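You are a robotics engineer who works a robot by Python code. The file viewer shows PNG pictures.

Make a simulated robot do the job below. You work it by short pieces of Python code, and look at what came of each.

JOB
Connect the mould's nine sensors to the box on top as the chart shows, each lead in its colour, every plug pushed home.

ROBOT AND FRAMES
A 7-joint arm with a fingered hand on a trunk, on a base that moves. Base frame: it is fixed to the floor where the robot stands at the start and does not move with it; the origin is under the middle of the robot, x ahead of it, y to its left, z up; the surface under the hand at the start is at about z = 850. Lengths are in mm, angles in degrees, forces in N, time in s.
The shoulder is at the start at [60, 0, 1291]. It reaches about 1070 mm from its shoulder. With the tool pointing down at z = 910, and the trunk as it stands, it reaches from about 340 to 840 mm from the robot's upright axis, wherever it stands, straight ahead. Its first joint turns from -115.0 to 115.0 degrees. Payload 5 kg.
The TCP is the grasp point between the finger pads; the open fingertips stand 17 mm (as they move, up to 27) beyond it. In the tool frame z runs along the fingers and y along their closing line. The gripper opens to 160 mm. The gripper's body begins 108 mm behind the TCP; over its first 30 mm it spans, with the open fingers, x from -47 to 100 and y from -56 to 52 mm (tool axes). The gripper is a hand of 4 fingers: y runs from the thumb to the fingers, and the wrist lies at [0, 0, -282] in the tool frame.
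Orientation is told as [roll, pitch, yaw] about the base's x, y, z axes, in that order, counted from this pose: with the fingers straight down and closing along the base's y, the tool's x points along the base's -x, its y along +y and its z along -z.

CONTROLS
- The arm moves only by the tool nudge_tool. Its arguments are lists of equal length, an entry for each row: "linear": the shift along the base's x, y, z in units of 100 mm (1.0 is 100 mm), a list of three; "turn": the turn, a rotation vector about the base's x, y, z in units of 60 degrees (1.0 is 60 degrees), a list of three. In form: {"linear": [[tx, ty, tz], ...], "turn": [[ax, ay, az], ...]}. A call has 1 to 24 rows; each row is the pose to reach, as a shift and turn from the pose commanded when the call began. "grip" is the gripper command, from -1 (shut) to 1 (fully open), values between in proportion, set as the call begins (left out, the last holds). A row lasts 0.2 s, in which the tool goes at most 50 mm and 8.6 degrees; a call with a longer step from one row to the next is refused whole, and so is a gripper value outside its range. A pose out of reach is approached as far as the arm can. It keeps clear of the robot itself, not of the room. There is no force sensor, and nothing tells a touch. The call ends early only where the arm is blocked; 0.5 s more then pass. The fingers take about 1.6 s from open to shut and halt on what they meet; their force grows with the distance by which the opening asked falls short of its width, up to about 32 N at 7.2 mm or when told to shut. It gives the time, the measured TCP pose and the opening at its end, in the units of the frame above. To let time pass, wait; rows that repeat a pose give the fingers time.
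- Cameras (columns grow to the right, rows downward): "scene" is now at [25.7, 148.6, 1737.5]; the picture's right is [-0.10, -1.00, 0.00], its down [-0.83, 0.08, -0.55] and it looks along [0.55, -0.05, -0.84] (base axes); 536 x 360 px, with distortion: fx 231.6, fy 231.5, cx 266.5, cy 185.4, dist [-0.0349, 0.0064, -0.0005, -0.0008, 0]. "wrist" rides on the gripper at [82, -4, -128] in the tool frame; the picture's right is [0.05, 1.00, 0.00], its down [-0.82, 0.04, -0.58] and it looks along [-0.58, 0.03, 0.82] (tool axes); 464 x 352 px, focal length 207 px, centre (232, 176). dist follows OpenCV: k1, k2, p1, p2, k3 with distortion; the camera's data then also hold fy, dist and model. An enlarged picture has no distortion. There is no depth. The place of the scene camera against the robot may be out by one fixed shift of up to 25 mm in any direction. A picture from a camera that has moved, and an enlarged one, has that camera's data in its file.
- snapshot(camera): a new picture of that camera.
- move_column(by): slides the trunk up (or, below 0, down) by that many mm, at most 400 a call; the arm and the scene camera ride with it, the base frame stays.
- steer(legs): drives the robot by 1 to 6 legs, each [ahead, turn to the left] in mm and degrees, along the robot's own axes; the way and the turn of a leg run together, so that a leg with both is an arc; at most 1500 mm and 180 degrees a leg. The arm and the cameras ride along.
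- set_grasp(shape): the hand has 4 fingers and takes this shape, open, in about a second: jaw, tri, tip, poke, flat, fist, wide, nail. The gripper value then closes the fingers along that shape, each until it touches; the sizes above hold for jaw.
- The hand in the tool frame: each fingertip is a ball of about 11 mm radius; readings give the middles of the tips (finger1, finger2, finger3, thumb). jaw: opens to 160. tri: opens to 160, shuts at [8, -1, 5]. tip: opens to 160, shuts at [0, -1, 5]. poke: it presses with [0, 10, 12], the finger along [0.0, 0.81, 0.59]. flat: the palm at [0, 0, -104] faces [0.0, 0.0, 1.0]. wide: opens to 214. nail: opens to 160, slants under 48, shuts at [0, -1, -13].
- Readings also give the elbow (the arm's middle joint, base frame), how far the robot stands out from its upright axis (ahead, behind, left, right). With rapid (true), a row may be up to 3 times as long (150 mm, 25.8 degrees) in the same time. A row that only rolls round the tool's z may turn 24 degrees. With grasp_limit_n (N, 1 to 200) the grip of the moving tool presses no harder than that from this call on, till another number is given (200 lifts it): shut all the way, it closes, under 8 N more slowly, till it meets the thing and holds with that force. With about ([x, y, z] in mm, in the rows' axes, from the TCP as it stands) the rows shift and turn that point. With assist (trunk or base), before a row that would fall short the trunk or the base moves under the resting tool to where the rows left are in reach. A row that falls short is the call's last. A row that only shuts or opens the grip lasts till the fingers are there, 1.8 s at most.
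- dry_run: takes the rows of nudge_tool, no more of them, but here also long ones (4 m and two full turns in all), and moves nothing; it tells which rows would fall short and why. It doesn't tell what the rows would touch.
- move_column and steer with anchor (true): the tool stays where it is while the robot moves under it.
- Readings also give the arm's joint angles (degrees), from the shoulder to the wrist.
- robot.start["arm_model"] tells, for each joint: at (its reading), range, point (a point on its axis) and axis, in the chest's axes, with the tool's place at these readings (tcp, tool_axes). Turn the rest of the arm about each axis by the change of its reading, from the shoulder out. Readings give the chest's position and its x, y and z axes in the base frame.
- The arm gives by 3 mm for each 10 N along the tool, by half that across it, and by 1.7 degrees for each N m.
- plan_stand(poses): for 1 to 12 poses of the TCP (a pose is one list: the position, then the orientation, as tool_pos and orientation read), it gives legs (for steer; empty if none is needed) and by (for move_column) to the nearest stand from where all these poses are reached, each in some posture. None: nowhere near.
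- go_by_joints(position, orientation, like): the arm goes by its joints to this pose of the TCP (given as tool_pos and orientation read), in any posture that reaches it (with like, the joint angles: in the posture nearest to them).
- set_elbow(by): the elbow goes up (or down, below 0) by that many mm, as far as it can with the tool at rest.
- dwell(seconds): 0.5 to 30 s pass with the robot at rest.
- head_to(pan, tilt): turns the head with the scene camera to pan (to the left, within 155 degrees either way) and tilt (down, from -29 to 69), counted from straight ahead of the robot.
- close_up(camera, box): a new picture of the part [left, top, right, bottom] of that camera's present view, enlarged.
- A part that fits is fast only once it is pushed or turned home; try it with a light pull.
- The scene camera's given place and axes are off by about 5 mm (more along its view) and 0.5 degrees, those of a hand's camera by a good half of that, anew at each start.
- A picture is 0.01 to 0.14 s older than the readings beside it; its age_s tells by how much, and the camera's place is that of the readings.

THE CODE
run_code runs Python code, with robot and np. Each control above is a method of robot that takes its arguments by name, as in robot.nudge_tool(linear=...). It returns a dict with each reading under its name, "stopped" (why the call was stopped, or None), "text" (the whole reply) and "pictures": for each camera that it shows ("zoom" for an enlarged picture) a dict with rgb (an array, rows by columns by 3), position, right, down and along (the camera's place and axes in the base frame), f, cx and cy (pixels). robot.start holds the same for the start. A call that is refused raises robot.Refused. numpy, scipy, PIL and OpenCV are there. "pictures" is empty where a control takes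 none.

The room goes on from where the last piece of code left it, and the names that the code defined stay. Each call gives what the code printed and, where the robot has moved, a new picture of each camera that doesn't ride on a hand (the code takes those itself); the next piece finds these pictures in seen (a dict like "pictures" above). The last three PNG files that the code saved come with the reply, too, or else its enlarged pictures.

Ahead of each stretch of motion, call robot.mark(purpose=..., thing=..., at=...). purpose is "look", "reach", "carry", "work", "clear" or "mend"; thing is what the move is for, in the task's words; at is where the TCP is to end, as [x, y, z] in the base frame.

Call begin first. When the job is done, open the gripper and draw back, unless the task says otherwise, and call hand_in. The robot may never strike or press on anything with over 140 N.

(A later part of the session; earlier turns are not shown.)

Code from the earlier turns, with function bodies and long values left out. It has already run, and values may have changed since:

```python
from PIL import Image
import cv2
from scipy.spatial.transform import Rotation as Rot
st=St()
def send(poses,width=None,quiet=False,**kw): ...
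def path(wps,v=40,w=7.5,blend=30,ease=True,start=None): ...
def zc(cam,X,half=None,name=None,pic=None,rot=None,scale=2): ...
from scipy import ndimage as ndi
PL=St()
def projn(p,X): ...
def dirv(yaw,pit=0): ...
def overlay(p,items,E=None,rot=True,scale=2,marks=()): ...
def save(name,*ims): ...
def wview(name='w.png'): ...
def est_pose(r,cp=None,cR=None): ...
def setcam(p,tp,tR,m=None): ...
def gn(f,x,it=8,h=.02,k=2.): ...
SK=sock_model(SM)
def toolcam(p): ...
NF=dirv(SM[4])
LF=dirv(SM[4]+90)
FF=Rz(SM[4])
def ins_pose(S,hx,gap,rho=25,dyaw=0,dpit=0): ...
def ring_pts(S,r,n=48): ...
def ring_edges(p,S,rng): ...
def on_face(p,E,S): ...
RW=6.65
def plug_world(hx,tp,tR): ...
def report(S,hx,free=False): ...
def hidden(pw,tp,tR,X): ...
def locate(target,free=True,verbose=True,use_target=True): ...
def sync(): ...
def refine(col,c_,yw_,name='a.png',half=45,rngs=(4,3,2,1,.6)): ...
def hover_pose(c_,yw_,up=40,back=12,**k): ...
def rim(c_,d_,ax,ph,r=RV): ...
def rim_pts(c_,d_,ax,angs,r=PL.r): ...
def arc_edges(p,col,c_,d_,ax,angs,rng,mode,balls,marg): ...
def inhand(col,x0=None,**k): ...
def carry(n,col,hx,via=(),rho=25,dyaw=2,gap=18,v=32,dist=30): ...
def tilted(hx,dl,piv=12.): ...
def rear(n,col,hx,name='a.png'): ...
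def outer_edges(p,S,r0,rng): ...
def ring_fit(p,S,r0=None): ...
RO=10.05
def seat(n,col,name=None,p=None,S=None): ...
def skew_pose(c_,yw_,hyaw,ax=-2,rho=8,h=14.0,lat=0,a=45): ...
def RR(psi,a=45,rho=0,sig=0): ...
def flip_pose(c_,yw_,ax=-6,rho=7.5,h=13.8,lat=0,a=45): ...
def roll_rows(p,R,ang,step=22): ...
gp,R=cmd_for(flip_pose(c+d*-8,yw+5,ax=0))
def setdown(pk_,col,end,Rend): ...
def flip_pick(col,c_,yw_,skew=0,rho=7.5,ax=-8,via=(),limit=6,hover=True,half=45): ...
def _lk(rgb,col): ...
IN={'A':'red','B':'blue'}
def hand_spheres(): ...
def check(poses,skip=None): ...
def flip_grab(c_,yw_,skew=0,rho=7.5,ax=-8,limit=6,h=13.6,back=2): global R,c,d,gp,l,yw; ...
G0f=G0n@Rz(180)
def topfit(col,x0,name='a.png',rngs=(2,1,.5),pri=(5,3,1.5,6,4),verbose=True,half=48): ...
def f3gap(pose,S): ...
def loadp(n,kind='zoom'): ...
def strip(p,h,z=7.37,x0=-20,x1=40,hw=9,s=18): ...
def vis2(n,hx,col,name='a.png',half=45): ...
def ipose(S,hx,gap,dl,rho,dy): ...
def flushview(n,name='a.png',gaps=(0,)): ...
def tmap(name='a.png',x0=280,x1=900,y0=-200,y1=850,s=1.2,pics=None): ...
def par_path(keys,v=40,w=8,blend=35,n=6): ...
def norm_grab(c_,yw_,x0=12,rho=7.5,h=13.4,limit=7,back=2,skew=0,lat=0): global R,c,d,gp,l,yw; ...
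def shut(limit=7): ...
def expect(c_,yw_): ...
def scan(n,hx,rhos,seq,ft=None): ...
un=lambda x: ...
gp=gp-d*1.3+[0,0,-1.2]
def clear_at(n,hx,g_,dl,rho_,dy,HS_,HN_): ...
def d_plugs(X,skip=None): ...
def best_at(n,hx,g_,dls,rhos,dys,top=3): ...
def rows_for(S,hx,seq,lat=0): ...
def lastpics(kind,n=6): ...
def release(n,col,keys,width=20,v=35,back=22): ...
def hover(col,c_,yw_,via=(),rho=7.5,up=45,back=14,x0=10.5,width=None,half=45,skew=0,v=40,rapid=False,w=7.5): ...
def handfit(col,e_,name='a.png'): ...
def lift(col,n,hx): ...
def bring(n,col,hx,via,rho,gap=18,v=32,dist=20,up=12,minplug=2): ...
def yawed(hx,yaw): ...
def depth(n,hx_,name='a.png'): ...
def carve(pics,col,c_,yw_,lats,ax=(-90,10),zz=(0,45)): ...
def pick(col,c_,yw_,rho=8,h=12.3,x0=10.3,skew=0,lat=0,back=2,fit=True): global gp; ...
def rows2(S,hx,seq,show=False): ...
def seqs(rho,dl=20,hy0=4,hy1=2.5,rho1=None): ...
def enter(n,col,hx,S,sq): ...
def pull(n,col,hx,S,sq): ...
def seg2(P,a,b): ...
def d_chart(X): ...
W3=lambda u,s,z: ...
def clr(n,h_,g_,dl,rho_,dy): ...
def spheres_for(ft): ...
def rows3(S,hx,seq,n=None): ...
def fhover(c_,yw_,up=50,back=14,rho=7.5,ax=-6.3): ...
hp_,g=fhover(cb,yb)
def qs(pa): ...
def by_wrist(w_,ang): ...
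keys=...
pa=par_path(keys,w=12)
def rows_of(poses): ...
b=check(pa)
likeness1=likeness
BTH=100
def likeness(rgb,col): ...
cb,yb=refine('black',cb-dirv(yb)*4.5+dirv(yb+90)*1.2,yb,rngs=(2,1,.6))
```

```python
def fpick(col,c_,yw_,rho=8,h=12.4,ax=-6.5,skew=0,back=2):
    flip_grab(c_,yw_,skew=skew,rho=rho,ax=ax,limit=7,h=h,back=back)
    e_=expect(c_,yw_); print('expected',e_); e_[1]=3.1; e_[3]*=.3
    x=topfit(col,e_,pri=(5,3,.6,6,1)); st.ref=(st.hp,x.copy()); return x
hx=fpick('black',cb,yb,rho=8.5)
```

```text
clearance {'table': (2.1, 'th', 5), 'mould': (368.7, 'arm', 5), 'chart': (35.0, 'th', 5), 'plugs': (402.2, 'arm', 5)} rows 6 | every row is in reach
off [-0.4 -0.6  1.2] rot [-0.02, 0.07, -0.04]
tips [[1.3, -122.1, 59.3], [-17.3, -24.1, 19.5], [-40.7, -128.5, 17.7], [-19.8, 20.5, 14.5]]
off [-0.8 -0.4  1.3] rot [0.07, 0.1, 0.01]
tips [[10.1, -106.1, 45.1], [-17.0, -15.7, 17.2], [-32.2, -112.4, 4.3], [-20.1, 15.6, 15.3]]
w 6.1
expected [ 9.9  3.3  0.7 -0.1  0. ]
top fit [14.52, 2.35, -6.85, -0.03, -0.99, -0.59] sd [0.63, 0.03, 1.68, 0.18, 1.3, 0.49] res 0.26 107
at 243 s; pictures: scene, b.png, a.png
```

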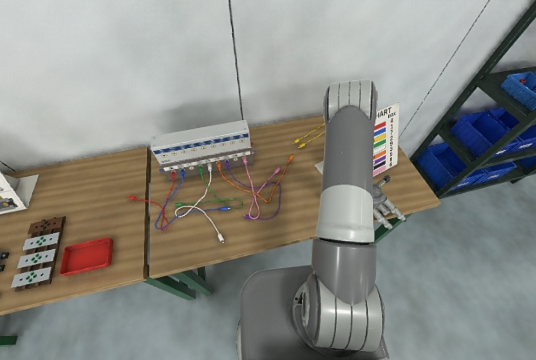

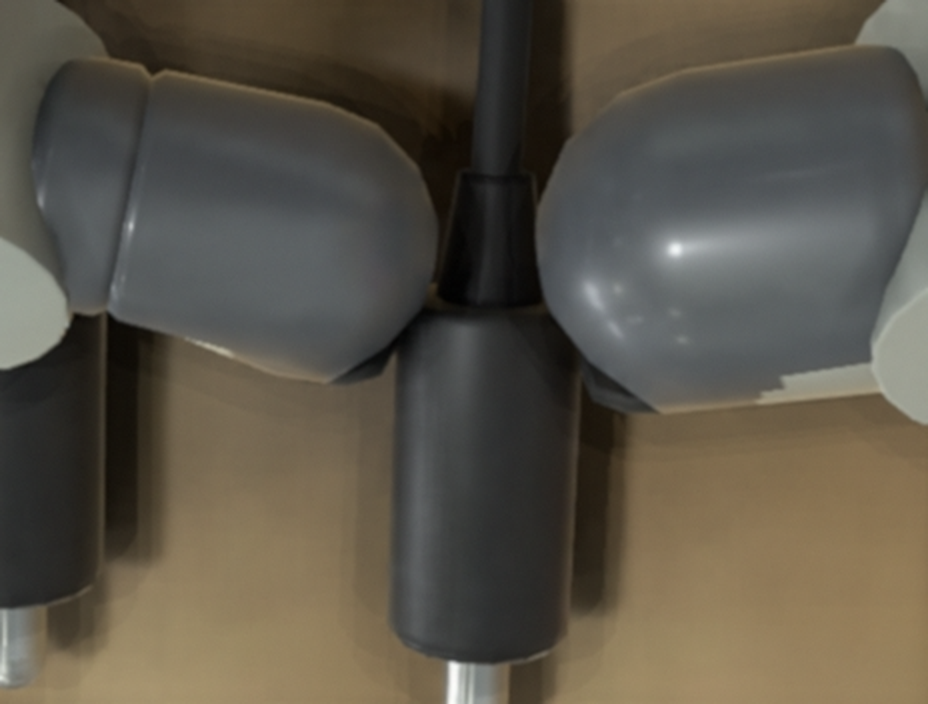

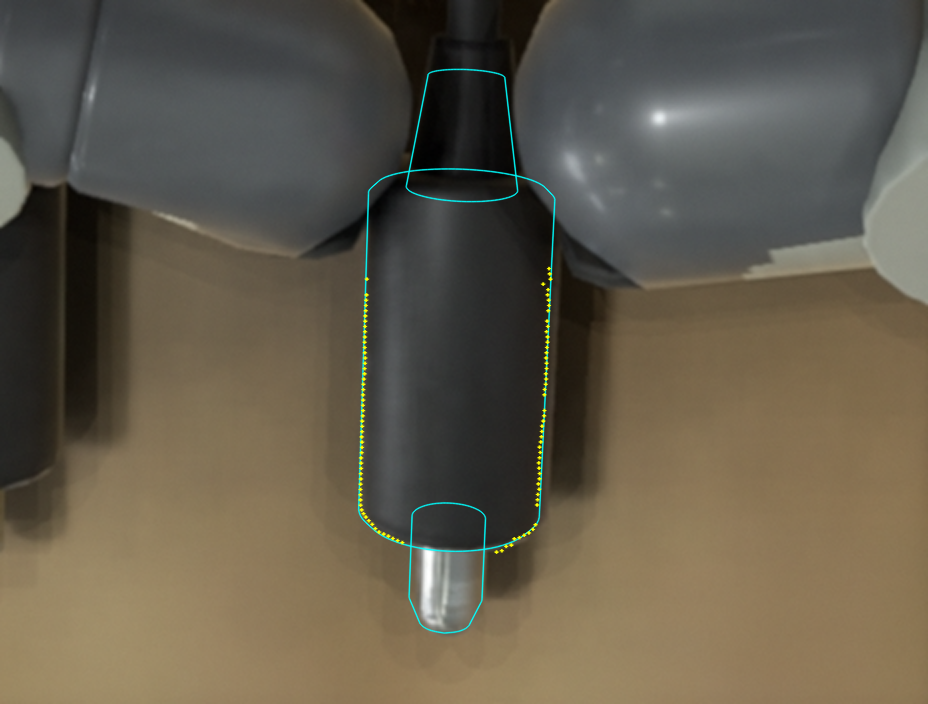

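```python
def tipzoom(x0,half=48):
    pw=robot.snapshot(camera='wrist')['pictures']['wrist']; u,v=projn(toolcam(pw),np.array(x0[:3])+[2,0,0])[0]; hh=half*352/464
    return toolcam(robot.close_up(camera='wrist',box=[u-half,v-hh,u+half,v+hh])['pictures']['zoom'])
def marks(p,h,name=None):
    """along the plug: rear rim, front rim and pin tip on the level of its top; across: both sides at two places, and the pin"""
    im,xs=strip(p,h,hw=11); f=cv2.GaussianBlur(im.astype(np.float32),(0,0),2); lg=np.log(f+15); m=im.shape[0]//2
    g=np.linalg.norm(ndi.gaussian_filter1d(lg[m-12:m+12].mean(0),2,axis=0,order=1),axis=1)
    def pk(g,xs,lo,hi):
        w=np.where((xs>lo)&(xs<hi))[0]; i=w[np.argmax(g[w])]; return xs[i]+(xs[1]-xs[0])*(g[i-1]-g[i+1])/(2*(g[i-1]-2*g[i]+g[i+1])-1e-9)
    fr=pk(g,xs,h[0]+10.5,h[0]+16.5); o=[pk(g,xs,fr-29.6,fr-26.6),fr,pk(g,xs,fr+5.2,fr+8.2)]
    ys=-np.arange(-11,11,1/18); ac=[]
    for a,b,r_ in((fr-17,fr-12,7),(fr-8,fr-3.5,7),(fr+1,fr+3.5,2.65)):
        gg=np.linalg.norm(ndi.gaussian_filter1d(lg[:,(xs>a)&(xs<b)].mean(1),2,axis=0,order=1),axis=1); ac.append((pk(gg,ys,r_-1.6,r_+1.6),pk(gg,ys,-r_-1.6,-r_+1.6)))
    if name: Image.fromarray(im).save(name)
    print('along',np.round(o,2).tolist(),'len %.2f %.2f'%(o[1]-o[0],o[2]-o[0]),'across mid',np.mean(ac,1).round(2).tolist(),'width',(-np.diff(ac,axis=1))[:,0].round(2).tolist()); return np.array(o),np.array(ac)
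for n_,h_ in((780,[10.12,3.16,-2,.87]),(789,[10.48,3.19,-2,-2.67])): marks(toolcam(loadp(n_)),h_)
hx=np.array([12,2.9,0,0,0.]); p=tipzoom(hx); ref=marks(p,hx,'a.png')
```

```text
along [-4.77, 23.58, 30.35] len 28.36 35.13 across mid [0.14, 0.14, 0.19] width [14.36, 14.33, 5.29]
along [-4.23, 23.93, 30.59] len 28.16 34.82 across mid [-0.01, -0.01, -0.74] width [14.35, 14.36, 3.87]
along [-3.59, 25.04, 31.5] len 28.63 35.09 across mid [0.12, -0.17, 0.24] width [13.95, 13.28, 4.76]
at 243 s; pictures: a.png
```

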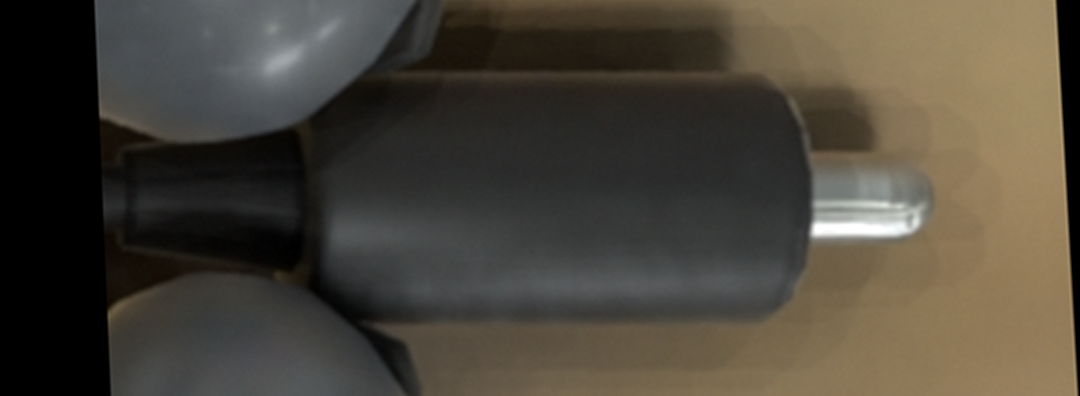

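```python
hx=np.array([11.6,3.05,0,0,0.]); ref=marks(p,hx)
robot.mark(purpose='carry',thing='black plug to socket H',at=list(map(float,SK['H']-NF*35)))
send([(gp+[0,0,7],R),(gp+[0,0,14],R),(gp+[0,0,24],R),(gp+[0,2,36],R)],width=0,grasp_limit_n=200,quiet=True); print('w',st.last['width'],st.last['fingertips'])
m1=marks(tipzoom(hx),hx,'a.png')
p1,R1=ins_pose(SK['H'],hx,20,rho=3,dyaw=0)
keys=[(st.p,(yb,45,-8.5,180)),((455,-380,975),(-80,44,-7,180)),((450,-200,1005),(-79,42,-5,180)),((450,-30,1005),(-70,42,-3,180)),((455,130,1005),(-48,43,-2,180)),((490,235,1000),(-20,44,0,180)),(p1-NF*60+[0,8,45],(4,45,2,180))]
pa=par_path(keys,w=8,v=45); b=check(pa); print(qs(pa)[::3].round(0))
```

```text
along [-3.6, 25.04, 31.9] len 28.65 35.50 across mid [-0.03, -0.32, 0.09] width [13.95, 13.28, 4.76]
w 4.3 [[30.3, 94.4, 4.9], [0.3, 12.2, -11.9], [-30.4, 94.0, 5.3], [0.1, -17.9, -12.9]]
along [-1.93, 25.14, 31.73] len 27.06 33.66 across mid [-0.11, -0.58, -0.8] width [13.75, 13.68, 4.53]
clearance {'table': (31.0, 'f3', 0), 'mould': (87.2, 'f1', 21), 'chart': (61.2, 'th', 0), 'plugs': (85.1, 'f1', 21)} rows 22 | every row is in reach
[[  9.  56. -20. 116.  80. -31.  82.]
 [  0.  42. -20. 128.  93. -33.  74.]
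 [-12.  35. -14. 134. 111. -40.  74.]
 [-24.  34.  -6. 135. 121. -48.  80.]
 [-37.  35.   1. 133. 124. -54.  84.]
 [-44.  36.   5. 131. 114. -55.  84.]
 [-42.  38.   4. 131.  84. -49.  88.]
 [-23.  44.   4. 128.  38. -45.  96.]]
at 244 s; pictures: scene, a.png
```

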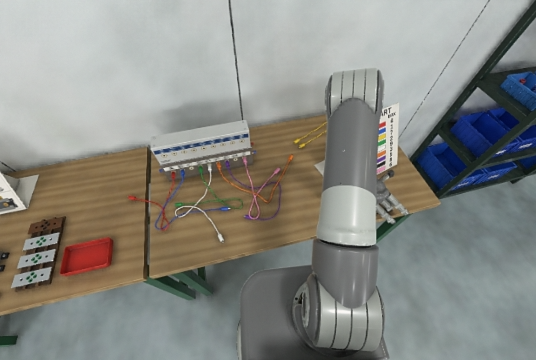

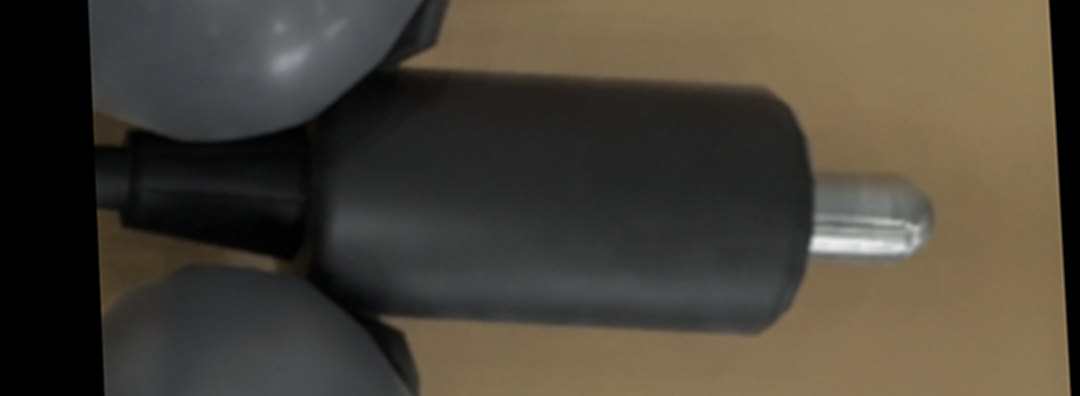

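```python
pa=par_path(keys[:-1],w=8,v=45); b=check(pa); assert b['ok']
send(pa); tmap(x0=300,x1=900,y0=-520,y1=300,s=1.4); wview()
```

```text
clearance {'table': (30.9, 'f3', 0), 'mould': (202.1, 'th', 18), 'chart': (61.1, 'th', 0), 'plugs': (190.6, 'th', 18)} rows 19 | every row is in reach
t 248.4 pos [490.3, 235.6, 1001.1] ori [0.3, 44.1, 159.9] w 3.3 stopped None
  cmd [ 490.  235. 1000.] [  0.  44. 160.] tips [[30.3, 94.4, 4.9], [-0.3, 12.0, -10.3], [-30.4, 94.0, 5.3], [-0.1, -17.4, -13.5]] q [-45.6, 36.9, 5.8, 130.1, 97.9, -52.0, 84.0] elb [241.3, 188.4, 1578.6] chest [0.5, 0.4, 1291.4]
at 248 s; pictures: scene, a.png, w.png
```

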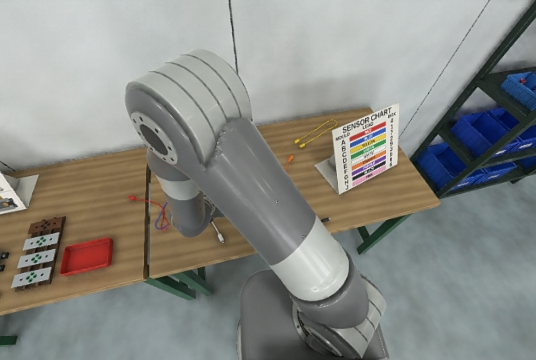

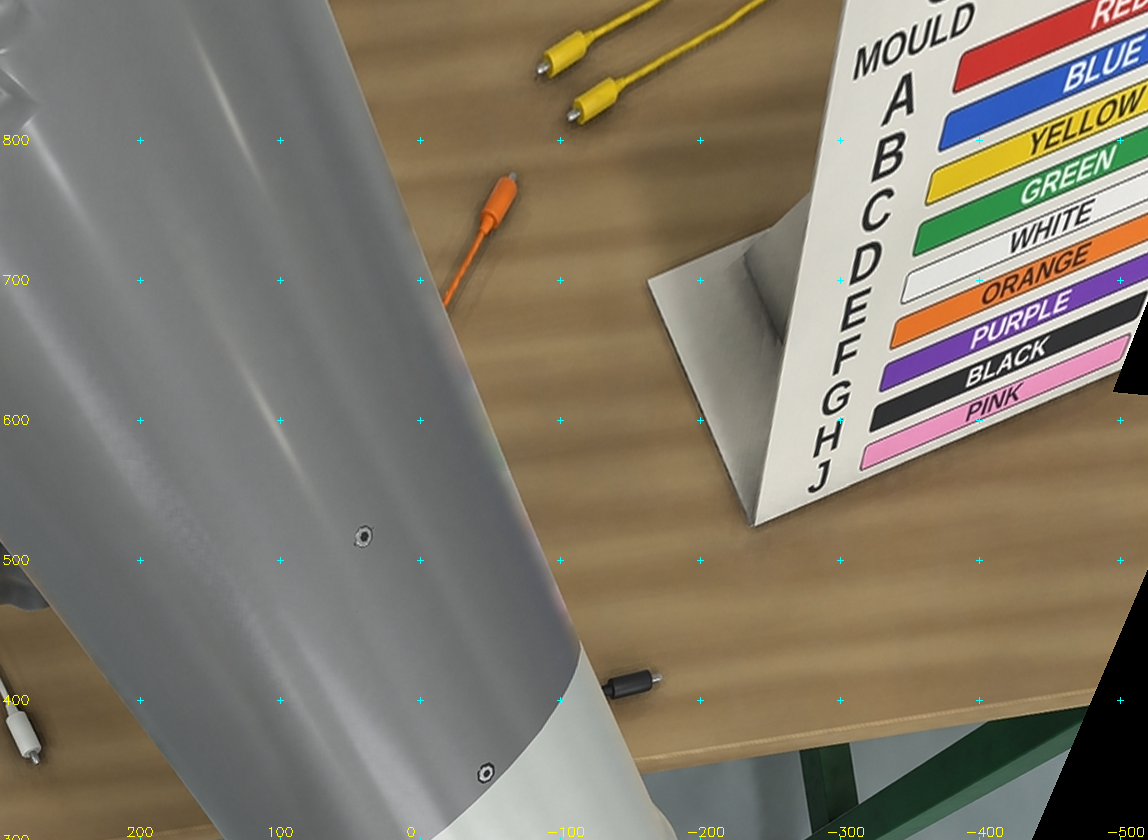

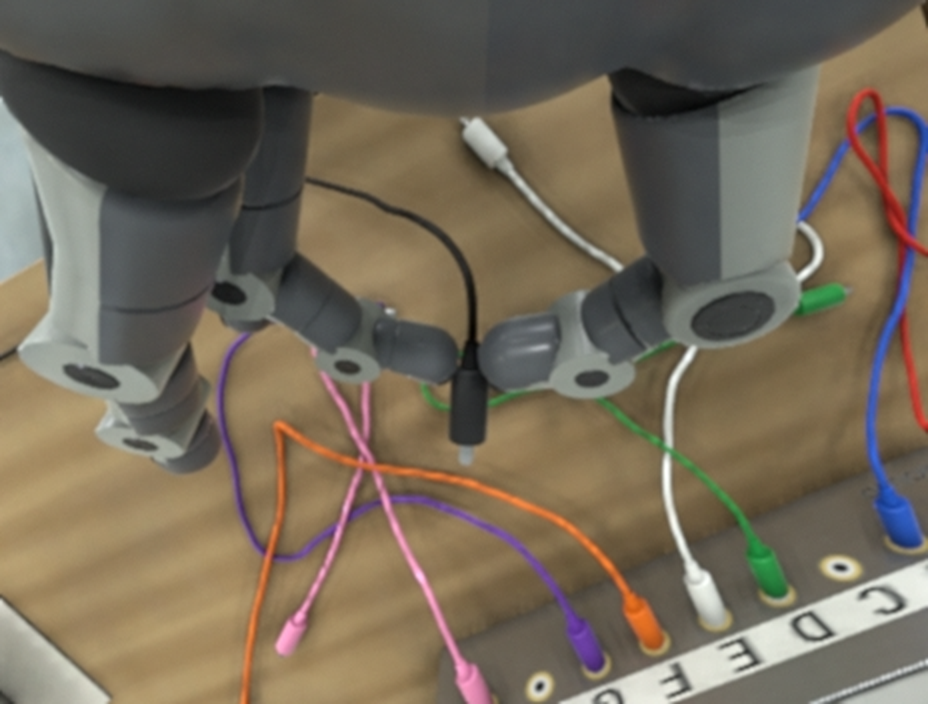

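```python
hx=np.array([11.7,2.9,-.4,-2.8,0.]); m1=marks(tipzoom(hx),hx,'a.png')
HS_,HN_=hand_spheres(); res=[]
for dl in range(-15,7,3):
    for rho_ in np.arange(-8,5,1.):
        for dy in (-2,0,2):
            o=clr('H',hx,-9.5,dl,rho_,dy); res.append((min(o['f2'],o['th'],o['f1'],o['m']),dl,float(rho_),dy,o))
res.sort(key=lambda r:-r[0])
for dl in(-15,-9,-3,0): print([r for r in res if r[1]==dl][0])
```

```text
along [-2.54, 25.77, 32.71] len 28.31 35.25 across mid [0.21, 0.65, 0.9] width [13.52, 13.74, 4.94]
(-7.8, -15, -8.0, -2, {'f1': 38.8, 'f2': -7.2, 'f3': 49.0, 'th': 7.9, 'm': -7.8, 't': 20.1})
(-0.0, -9, 2.0, 2, {'f1': 40.3, 'f2': -0.0, 'f3': 45.0, 'th': 0.2, 'm': 5.2, 't': 35.3})
(-0.7, -3, 1.0, 2, {'f1': 40.9, 'f2': -0.7, 'f3': 45.1, 'th': -0.5, 'm': 6.2, 't': 31.9})
(-1.2, 0, 3.0, -2, {'f1': 42.0, 'f2': -1.2, 'f3': 46.2, 'th': -1.1, 'm': 1.0, 't': 34.7})
at 248 s; pictures: a.png
```

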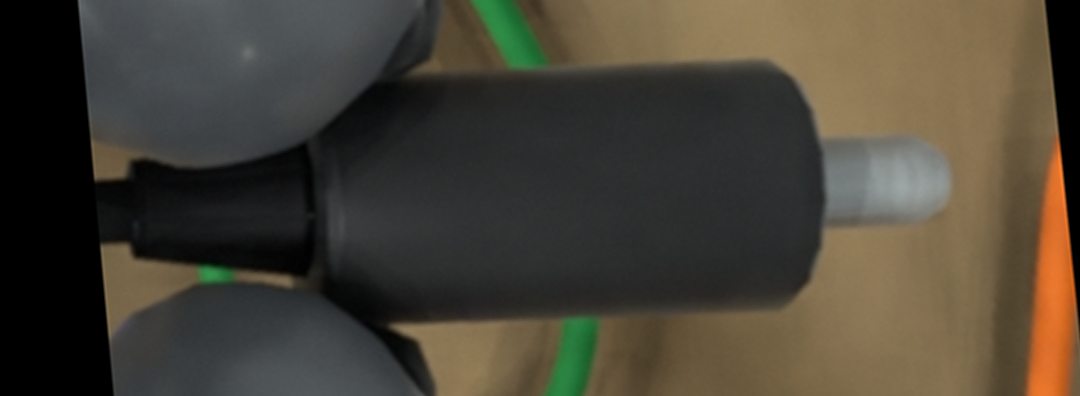

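```python
hx=np.array([12.5,3.2,-.8,-.3,1.]); 
p1,R1=ins_pose(SK['H'],hx,18,rho=-1.5,dyaw=-2)
pa=path([(p1-NF*70+[0,10,55],RR(2,45,-1,180)),(p1-NF*16+[0,0,16],R1),(p1,R1)],v=36,w=7,blend=30); b=check(pa); assert b['ok'] and b['mould'][0]>4
send(pa,quiet=True); m1=marks(tipzoom(hx),hx,'a.png'); S=locate('H',use_target=False); report(S,hx,True); sync(); wview()
```

```text
clearance {'table': (32.7, 'f3', 6), 'mould': (25.2, 'f1', 6), 'chart': (259.8, 'f3', 6), 'plugs': (19.3, 'th', 6)} rows 7 | every row is in reach
along [-2.35, 26.11, 33.18] len 28.45 35.53 across mid [0.07, -0.06, -0.86] width [13.27, 13.24, 4.04]
socket H shift [0.23, -0.27, 0.08, 0.0, 0.0, -0.01] sd [0.72, 0.89, 1.05] {'D': (13, [-0.7, 0.5]), 'E': (12, [-0.5, 0.5])}
tip-socket (in,left,up) [-18.5   0.5   0.9] yaw -1.9 pitch 0.1 give [-0.2  0.2  1. ] [-0.06, -0.06, 0.07] w 2.6
at 250 s; pictures: scene, a.png, w.png
```

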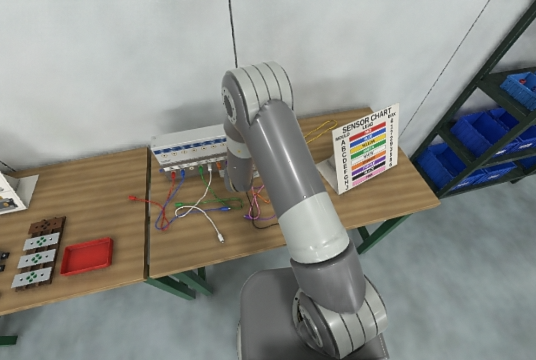

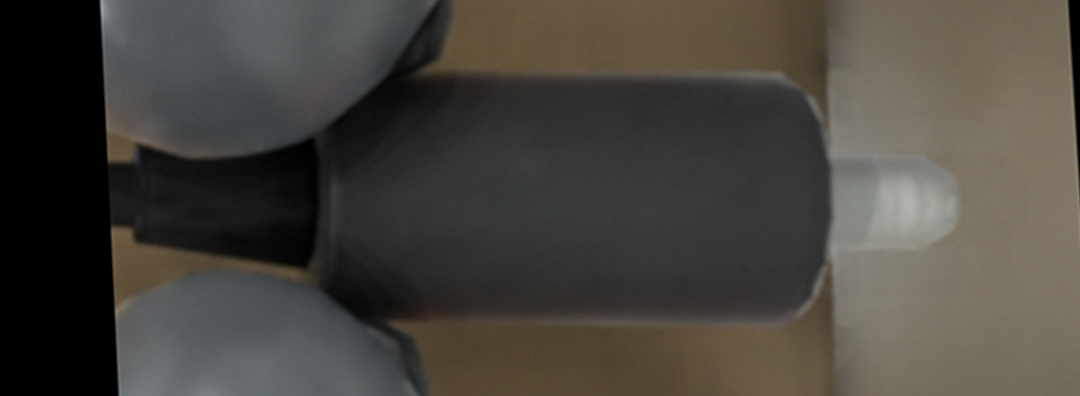

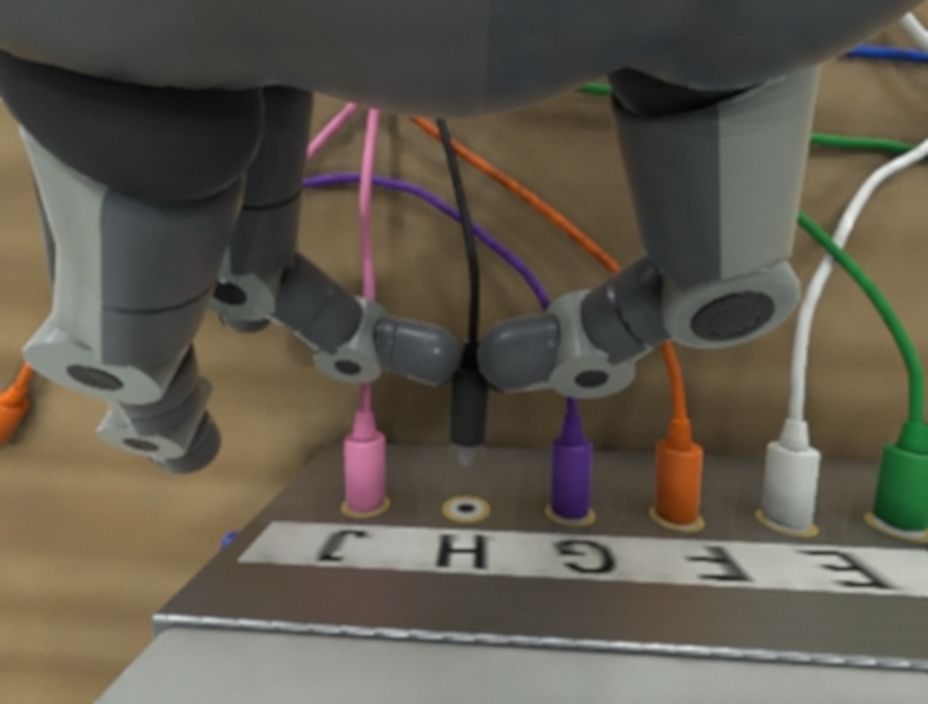

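```python
def locate(target,free=True,verbose=True,use_target=True):
    tp,tR=est_pose(st.last,st.p,st.R) if free else est_pose(st.last)
    pw=setcam(robot.snapshot(camera='wrist')['pictures']['wrist'],tp,tR); H,Wd=pw['rgb'].shape[:2]; obs={}; P={}
    for n in SK:
        if (SK[n]-pw['position'])@pw['along']<30: continue
        u,v=projn(pw,SK[n])[0]
        if not(6<u<Wd-6 and 6<v<H-6) or (n!=target and hidden(pw,tp,tR,SK[n])<-9): continue
        if n in IN: u,v=projn(pw,SK[n]-NF*11)[0]
        u=np.clip(u,38.7,Wd-38.7); v=np.clip(v,29.4,H-29.4)
        P[n]=setcam(robot.close_up(camera='wrist',box=[u-38.7,v-29.4,u+38.7,v+29.4])['pictures']['zoom'],tp,tR)
    for n,p in P.items():
        S=SK[n].copy(); ok=True; r0=RO if n in IN else RW
        for rg in(3,1.2):
            E=outer_edges(p,S,RO,rg*.7) if n in IN else ring_edges(p,S,rg)
            if len(E)<7: ok=False; break
            X=on_face(p,E,SK[n]); x,_,rs_=gn(lambda x:np.r_[np.linalg.norm(X-SK[n]-x[0]*LF-[0,0,x[1]],axis=1)-r0,x*.01],[0,0],k=.1); S=SK[n]+x[0]*LF+[0,0,x[1]]
        if ok and np.median(np.abs(rs_))<.15 and (np.abs(rs_[:-2])<.25).sum()>=7: obs[n]=(p,E[np.abs(rs_[:-2])<.25],x,r0)
    def f(x):
        Q=Rot.from_rotvec(x[3:],degrees=True).as_matrix(); r=[x[:3]/[1.5,2,2],x[3:]/.2]
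        for n,(p,E,_,r0) in obs.items():
            S=SK[target]+FF@x[:3]+Q@(SK[n]-SK[target]); r.append((np.linalg.norm(on_face(p,E,S)-S,axis=1)-r0)/(.15 if n==target else .4))
        return np.concatenate(r)
    x,sd,rs_=gn(f,np.zeros(6))
    if verbose: print('socket',target,'shift',x.round(2).tolist(),'sd',sd[:3].round(2).tolist(),{n:(len(o[1]),o[2].round(1).tolist()) for n,o in obs.items()})
    st.tp,st.tR=tp,tR; st.P=P; Q=Rot.from_rotvec(x[3:],degrees=True).as_matrix(); st.SS={n:SK[target]+FF@x[:3]+Q@(SK[n]-SK[target]) for n in SK}
    return SK[target]+FF@x[:3]
def seats(ns,name='b.png'):
    ims=[]
    for n in ns:
        if n not in st.P: print(n,'not in view'); continue
        try: seat(n,IN[n],p=st.P[n],S=st.SS[n]); ims.append(st.sim[:,150:780])
        except Exception as e: print(n,'fit failed',e)
    if name and ims: save(name,*ims[:3]); 
    if name and len(ims)>3: save('c.png',*ims[3:6])
S=locate('H'); report(S,hx,True); seats('JGFED')
```

```text
socket H shift [0.35, 0.31, -0.36, -0.1, -0.02, -0.07] sd [0.08, 0.03, 0.14] {'D': (21, [-0.6, 0.4]), 'E': (49, [-0.3, 0.3]), 'F': (45, [-0.1, 0.2]), 'G': (47, [0.2, 0.2]), 'H': (48, [0.3, 0.3]), 'J': (48, [0.5, 0.4])}
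tip-socket (in,left,up) [-18.6  -0.    1.4] yaw -1.9 pitch 0.1 give [-0.2  0.2  1. ] [-0.06, -0.06, 0.07] w 2.6
seat J pink gap 1.64 yaw -2.2 pitch -4.6 res 0.25 105 ring ([0.08, 0.21, 9.99], 48)
seat G purple gap -0.12 yaw 1.1 pitch 0.4 res 0.13 102 ring ([0.0, 0.04, 10.0], 49)
seat F orange gap 0.56 yaw 2.1 pitch 0.6 res 0.29 83 ring ([-0.03, 0.04, 10.0], 46)
seat E white gap 1.76 yaw -1.0 pitch 3.5 res 0.08 77 ring ([-0.03, 0.03, 10.01], 49)
seat D green gap 1.97 yaw 0.2 pitch 0.4 res 0.30 60 ring ([-0.03, 0.09, 10.05], 20)
at 250 s; pictures: b.png, c.png
```

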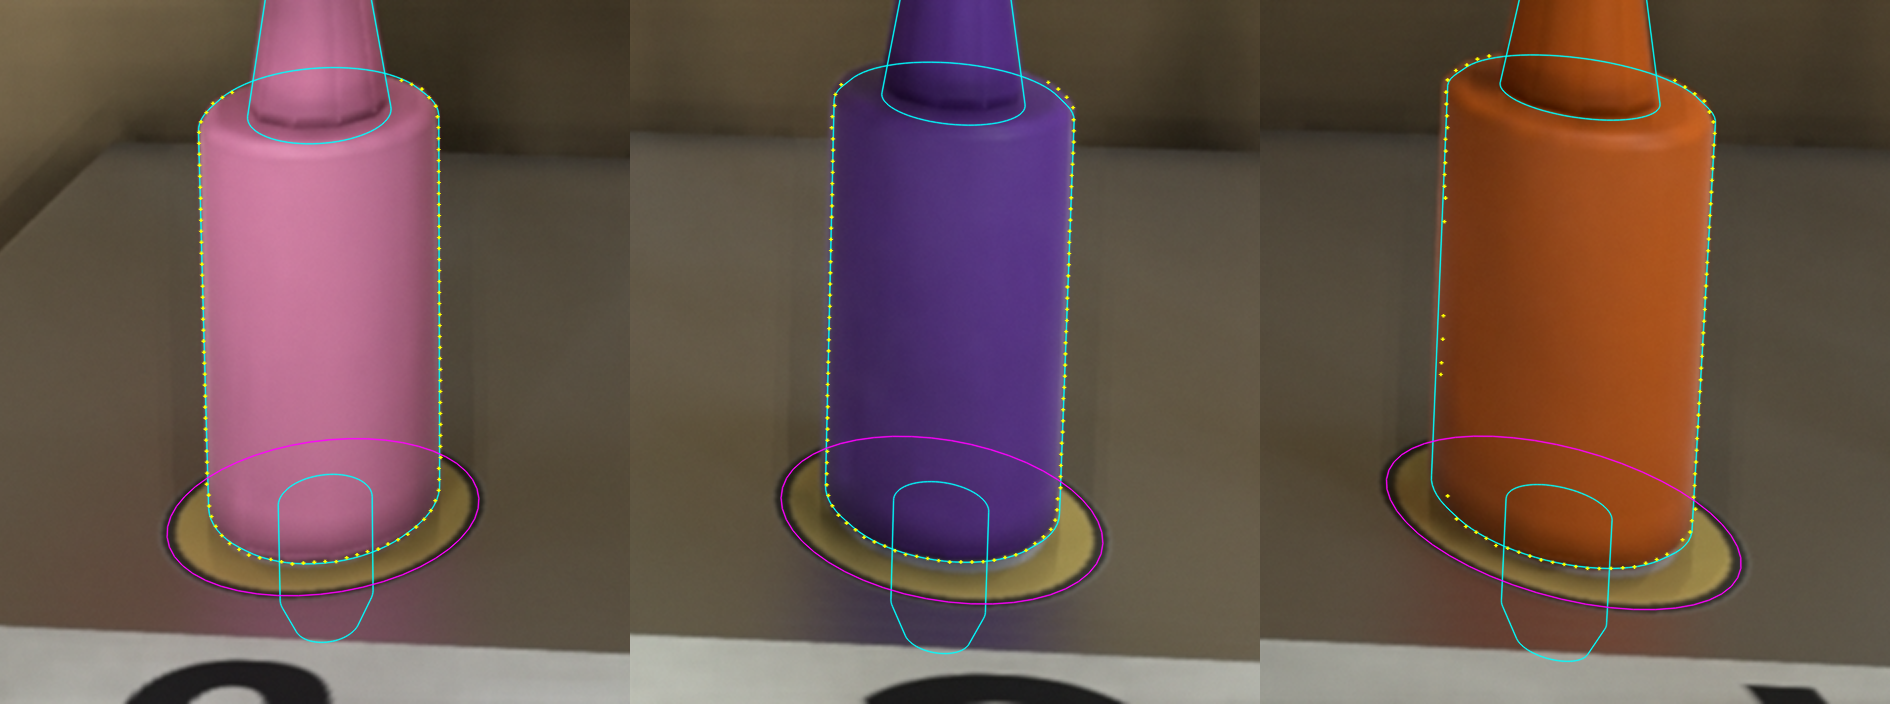

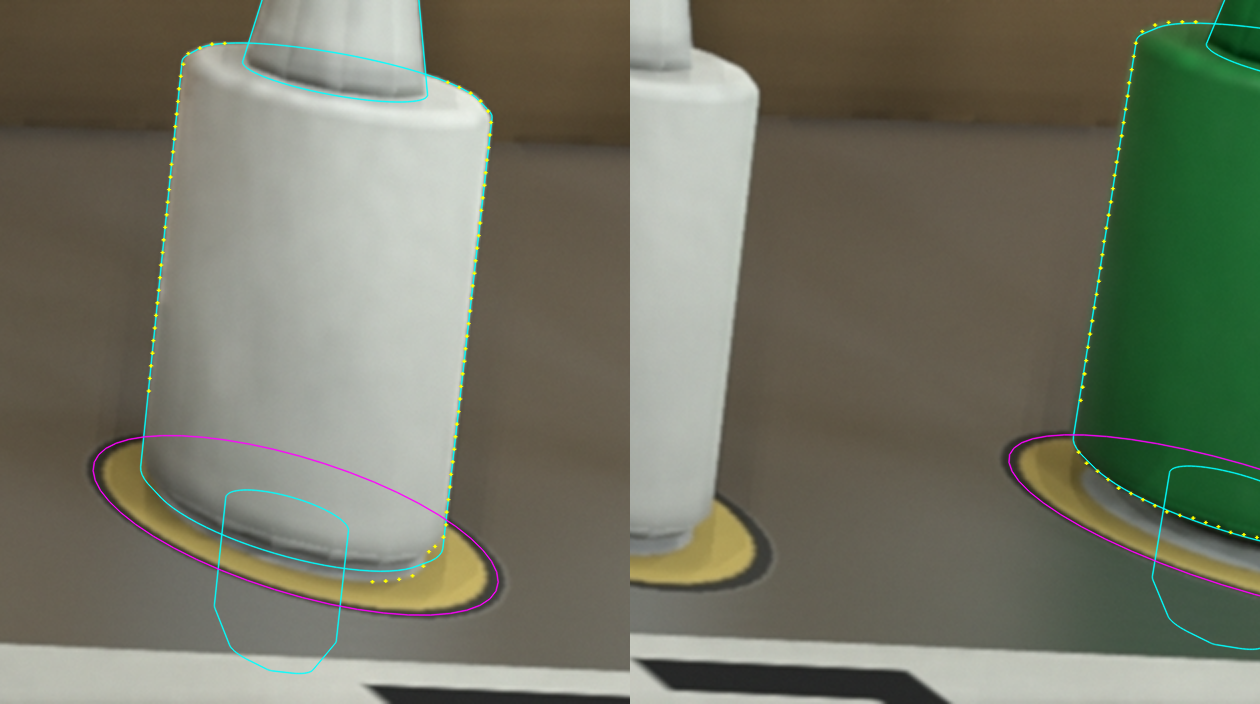

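```python
def gapstrip(n,p=None,S=None,span=50,s=40):
    """the picture unrolled along the plug's front rim: rows are the gap from -1.5 to 4.5 mm"""
    p=p or st.P[n]; S=st.SS[n] if S is None else S; q=ring_fit(p,S)
    if q: S=q[0]
    v=p['position']-S; v-=NF*(v@NF); a0=np.arctan2(v@LF,v[2]); a=a0+np.radians(np.arange(-span,span,.5)); g=np.arange(-1.5,4.5,1/s)
    X=S+7.1*(np.cos(a)[None,:,None]*[0,0,1.]+np.sin(a)[None,:,None]*LF)-g[:,None,None]*NF
    uv=(projn(p,X.reshape(-1,3))-.5).reshape(len(g),len(a),2).astype(np.float32); im=cv2.remap(p['rgb'],uv[...,0],uv[...,1],cv2.INTER_CUBIC)
    m=im[:,len(a)//2-40:len(a)//2+40].astype(np.float32); out=im.copy()
    if IN[n] in('white','black'):
        v_=m.mean((1,2)); w=(g>-.5)&(g<4); e=g[w][np.argmin(v_[w])]-.1 if IN[n]=='white' else g[w][np.argmin(ndi.gaussian_filter1d(np.log(v_),2,order=1)[w])]
    else:
        lk=likeness(m,IN[n]).mean(1); k=ndi.gaussian_filter1d(lk,3,order=1); e=g[np.argmax(k)]
    for t in range(-1,5): cv2.line(out,(0,int((t+1.5)*s)),(14,int((t+1.5)*s)),(0,255,255),1); cv2.putText(out,str(t),(16,int((t+1.5)*s)+4),0,.4,(0,255,255),1)
    cv2.putText(out,n,(170,225),0,.7,(255,255,0),2); el=np.degrees(np.arccos(-((p['position']-S)@NF)/np.linalg.norm(p['position']-S)))
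    return out,round(float(e),2),round(float(el))
def gaps(ns,name='b.png'):
    r={n:gapstrip(n) for n in ns if n in st.P}; print('gaps (mm, view from the axis)',{n:v[1:] for n,v in r.items()})
    if name and r: save(name,*[v[0] for v in r.values()])
gaps('JGFED'); save('c.png',overlay(st.P['D'],[]))
```

```text
gaps (mm, view from the axis) {'J': (0.47, 62), 'G': (1.05, 61), 'F': (0.75, 63), 'E': (1.22, 66), 'D': (2.15, 68)}
at 250 s; pictures: b.png, c.png
```

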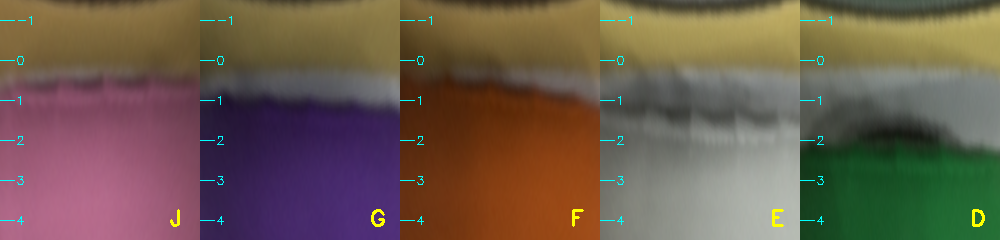

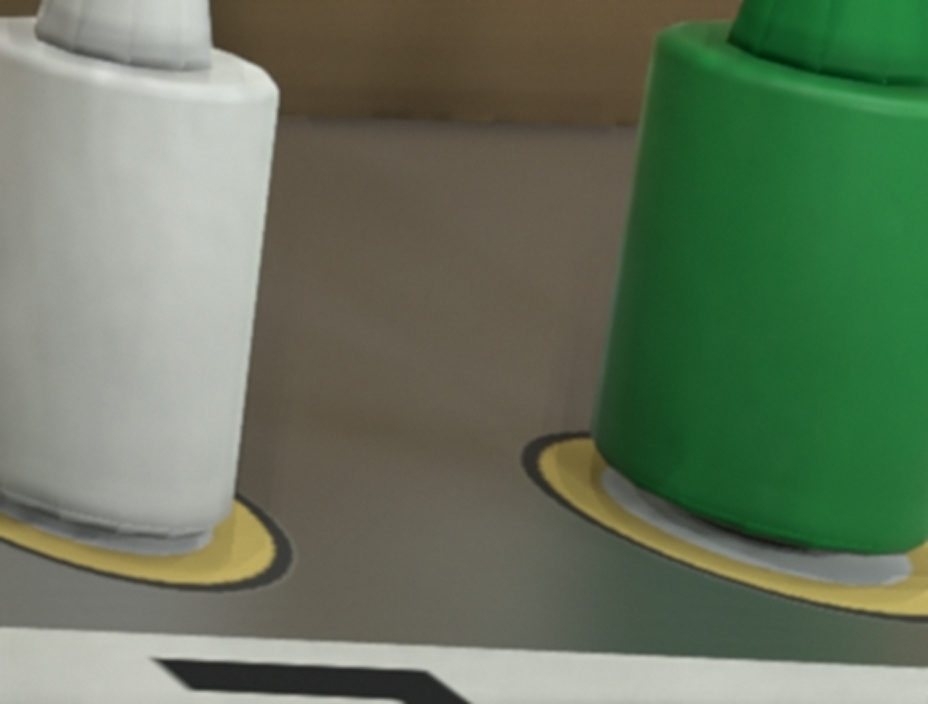

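```python
hx=np.array([12.7,3.2,-.9,-.4,1.])
s1=[(10,0,2,1.5,0,None,0),(3,0,2,1.5,0,None,0)]
robot.mark(purpose='work',thing='push black plug into socket H',at=list(map(float,SK['H']-NF*25)))
send(rows3(S,hx,s1),quiet=True)
def look(n,hx,name='a.png',free=False):
    S_=locate(n,free=free,verbose=False); tip,d_=plug_world(hx,st.tp,st.tR); dd=d_@FF
    print('   tip-socket',(tip-S_)@FF,'yaw %.1f pitch %.1f'%(np.degrees(np.arctan2(dd[1],dd[0])),np.degrees(np.arcsin(dd[2]))),'give',(st.tp-st.p-st.dp)@FF,'w',st.last['width'])
    p=setcam(zc('wrist',S_-NF*12),st.tp,st.tR); c_=tip-d_*(PL.L/2+PL.pin); save(name,overlay(p,[(c_,d_)],None,marks=[ring_pts(S_,RO)])); return S_
S2=look('H',hx,free=True)
```

```text
tip-socket [-3.  -0.1 -0.7] yaw -2.4 pitch 0.0 give [-0.3  0.4 -0.4] w 3.5
at 251 s; pictures: scene, a.png
```

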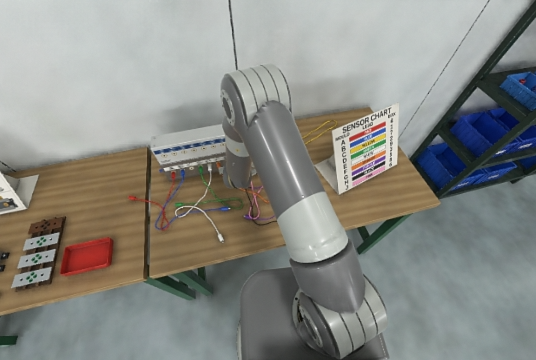

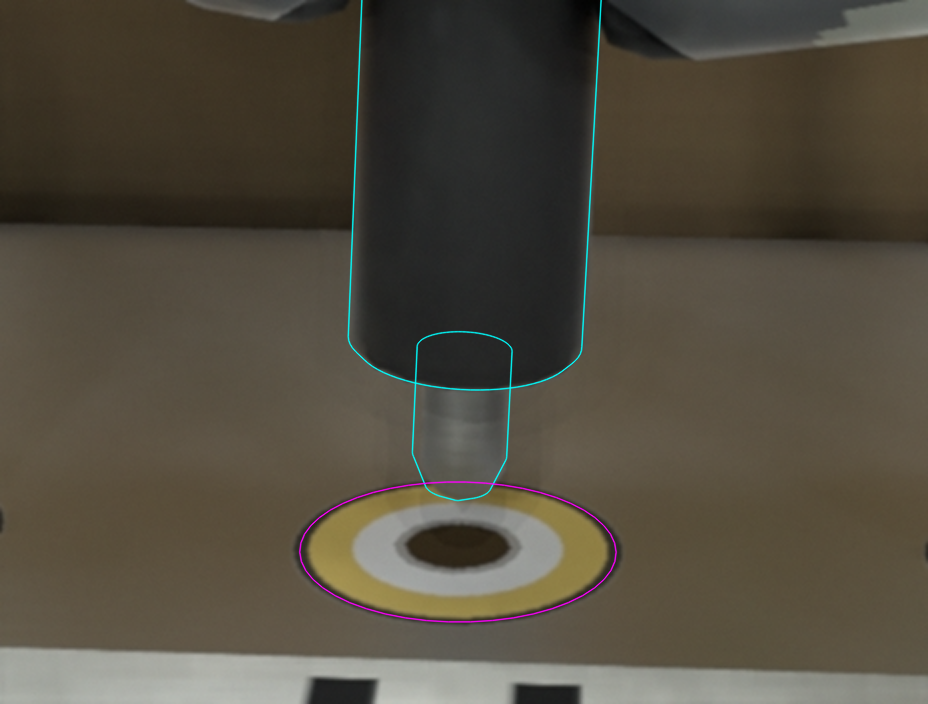

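```python
S=S2; sync()
send(rows3(S,hx,[(0,0,1.5,1.5,0,None,0),(-3.5,0,1,1.5,0,None,0)]),quiet=True); S3=look('H',hx)
```

```text
tip-socket [ 2.7 -0.6  0.5] yaw -1.7 pitch -0.1 give [-0.9 -0.8  1.2] w 3.8
at 252 s; pictures: scene, a.png
```

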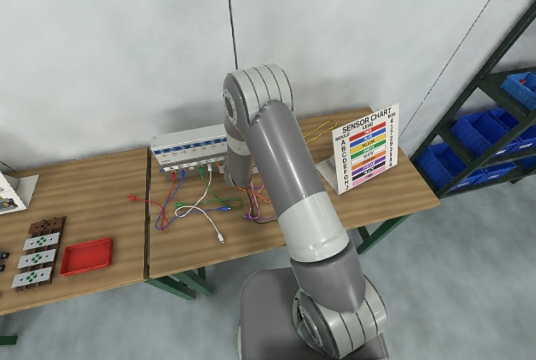

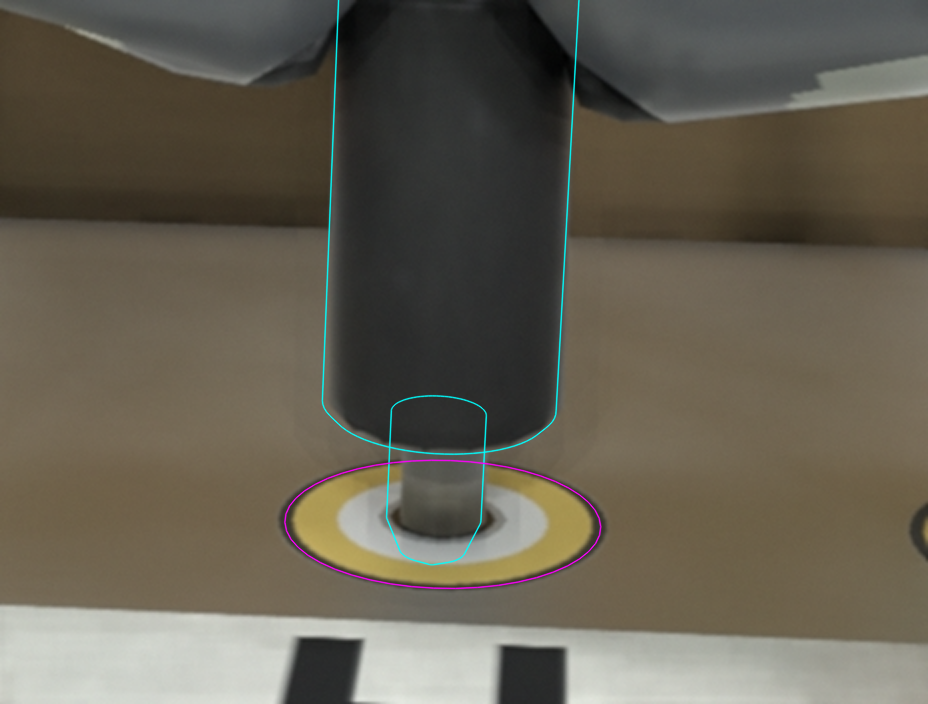

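```python
s3=[(-7,-1,.7,1.8,-.3,None,-.3),(-11,-3,.5,2,-.5,None,-.4),(-15,-3,.5,2,-.7,None,-.4),(-18,-3,.5,2,-.7,None,-.4)]
send(rows3(S,hx,s3,'H'),quiet=True); IN['H']='black'
S3=look('H',tilted(hx,-3,hx[0]-.8)); gaps('JHGFE')
```

```text
-7 {'f1': 42.0, 'f2': 1.3, 'f3': 45.0, 'th': 0.2, 'm': 7.0, 't': 34.0}
-11 {'f1': 41.8, 'f2': 1.1, 'f3': 44.1, 'th': -0.3, 'm': 6.5, 't': 35.0}
-15 {'f1': 41.8, 'f2': 1.1, 'f3': 44.1, 'th': -0.3, 'm': 6.5, 't': 35.0}
-18 {'f1': 41.8, 'f2': 1.1, 'f3': 44.1, 'th': -0.3, 'm': 6.5, 't': 35.0}
   tip-socket [10.2  0.7  0.5] yaw -0.8 pitch -0.2 give [-8.   1.2  0.7] w 3.4
gaps (mm, view from the axis) {'J': (0.42, 73), 'H': (0.22, 72), 'G': (1.07, 73), 'F': (0.65, 74), 'E': (1.07, 76)}
at 253 s; pictures: scene, a.png, b.png
```

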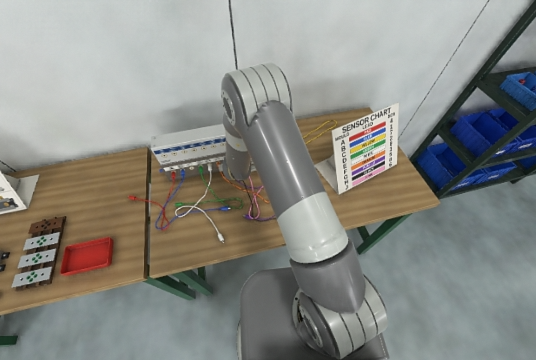

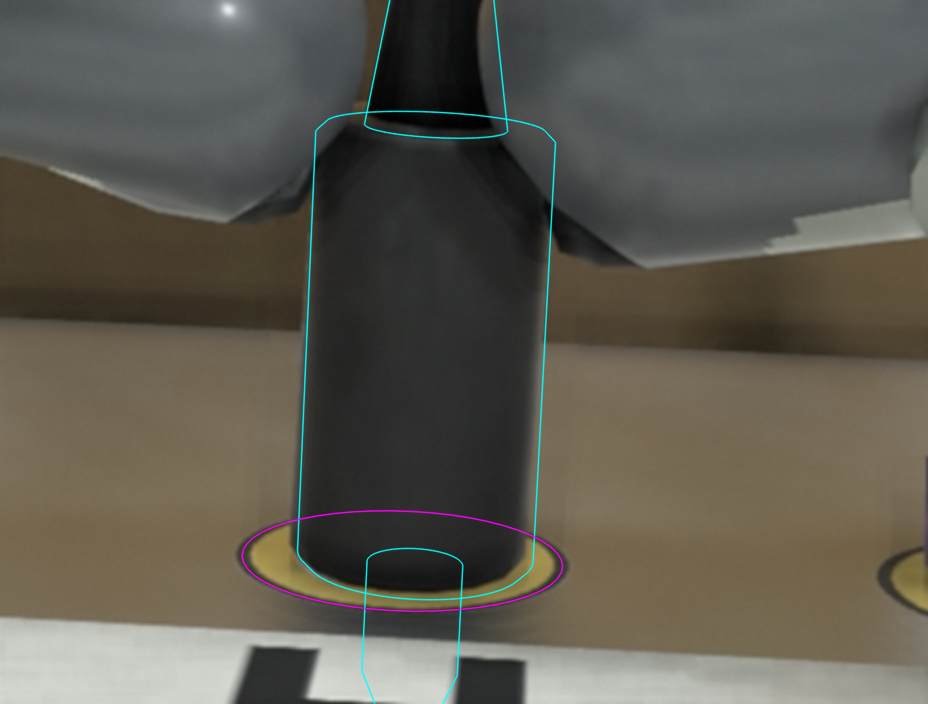

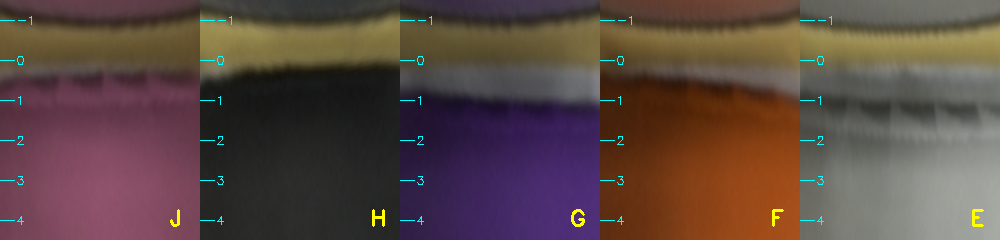

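```python
robot.mark(purpose='work',thing='light pull on black plug in socket H',at=list(map(float,SK['H']-NF*26)))
send(rows3(S,hx,[(-14,-3,.5,2,-.4,None,-.3),(-10.3,-3,.5,2,0,None,-.2)]),quiet=True)
S3=look('H',tilted(hx,-3,hx[0]-.8)); gaps('H',name=None)
send(rows3(S,hx,[(-8.3,-3,.5,2,0.2,None,-.2)]),quiet=True)
S3=look('H',tilted(hx,-3,hx[0]-.8)); gaps('JHG')
```

```text
tip-socket [10.1  0.4  0.8] yaw -0.7 pitch 0.1 give [-0.2  1.1  0.4] w 3.1
gaps (mm, view from the axis) {'H': (0.2, 72)}
   tip-socket [10.   0.3  1. ] yaw -0.8 pitch 0.1 give [1.6 1.3 0.1] w 2.9
gaps (mm, view from the axis) {'J': (0.4, 73), 'H': (0.17, 72), 'G': (1.07, 72)}
at 254 s; pictures: scene, a.png, b.png
```

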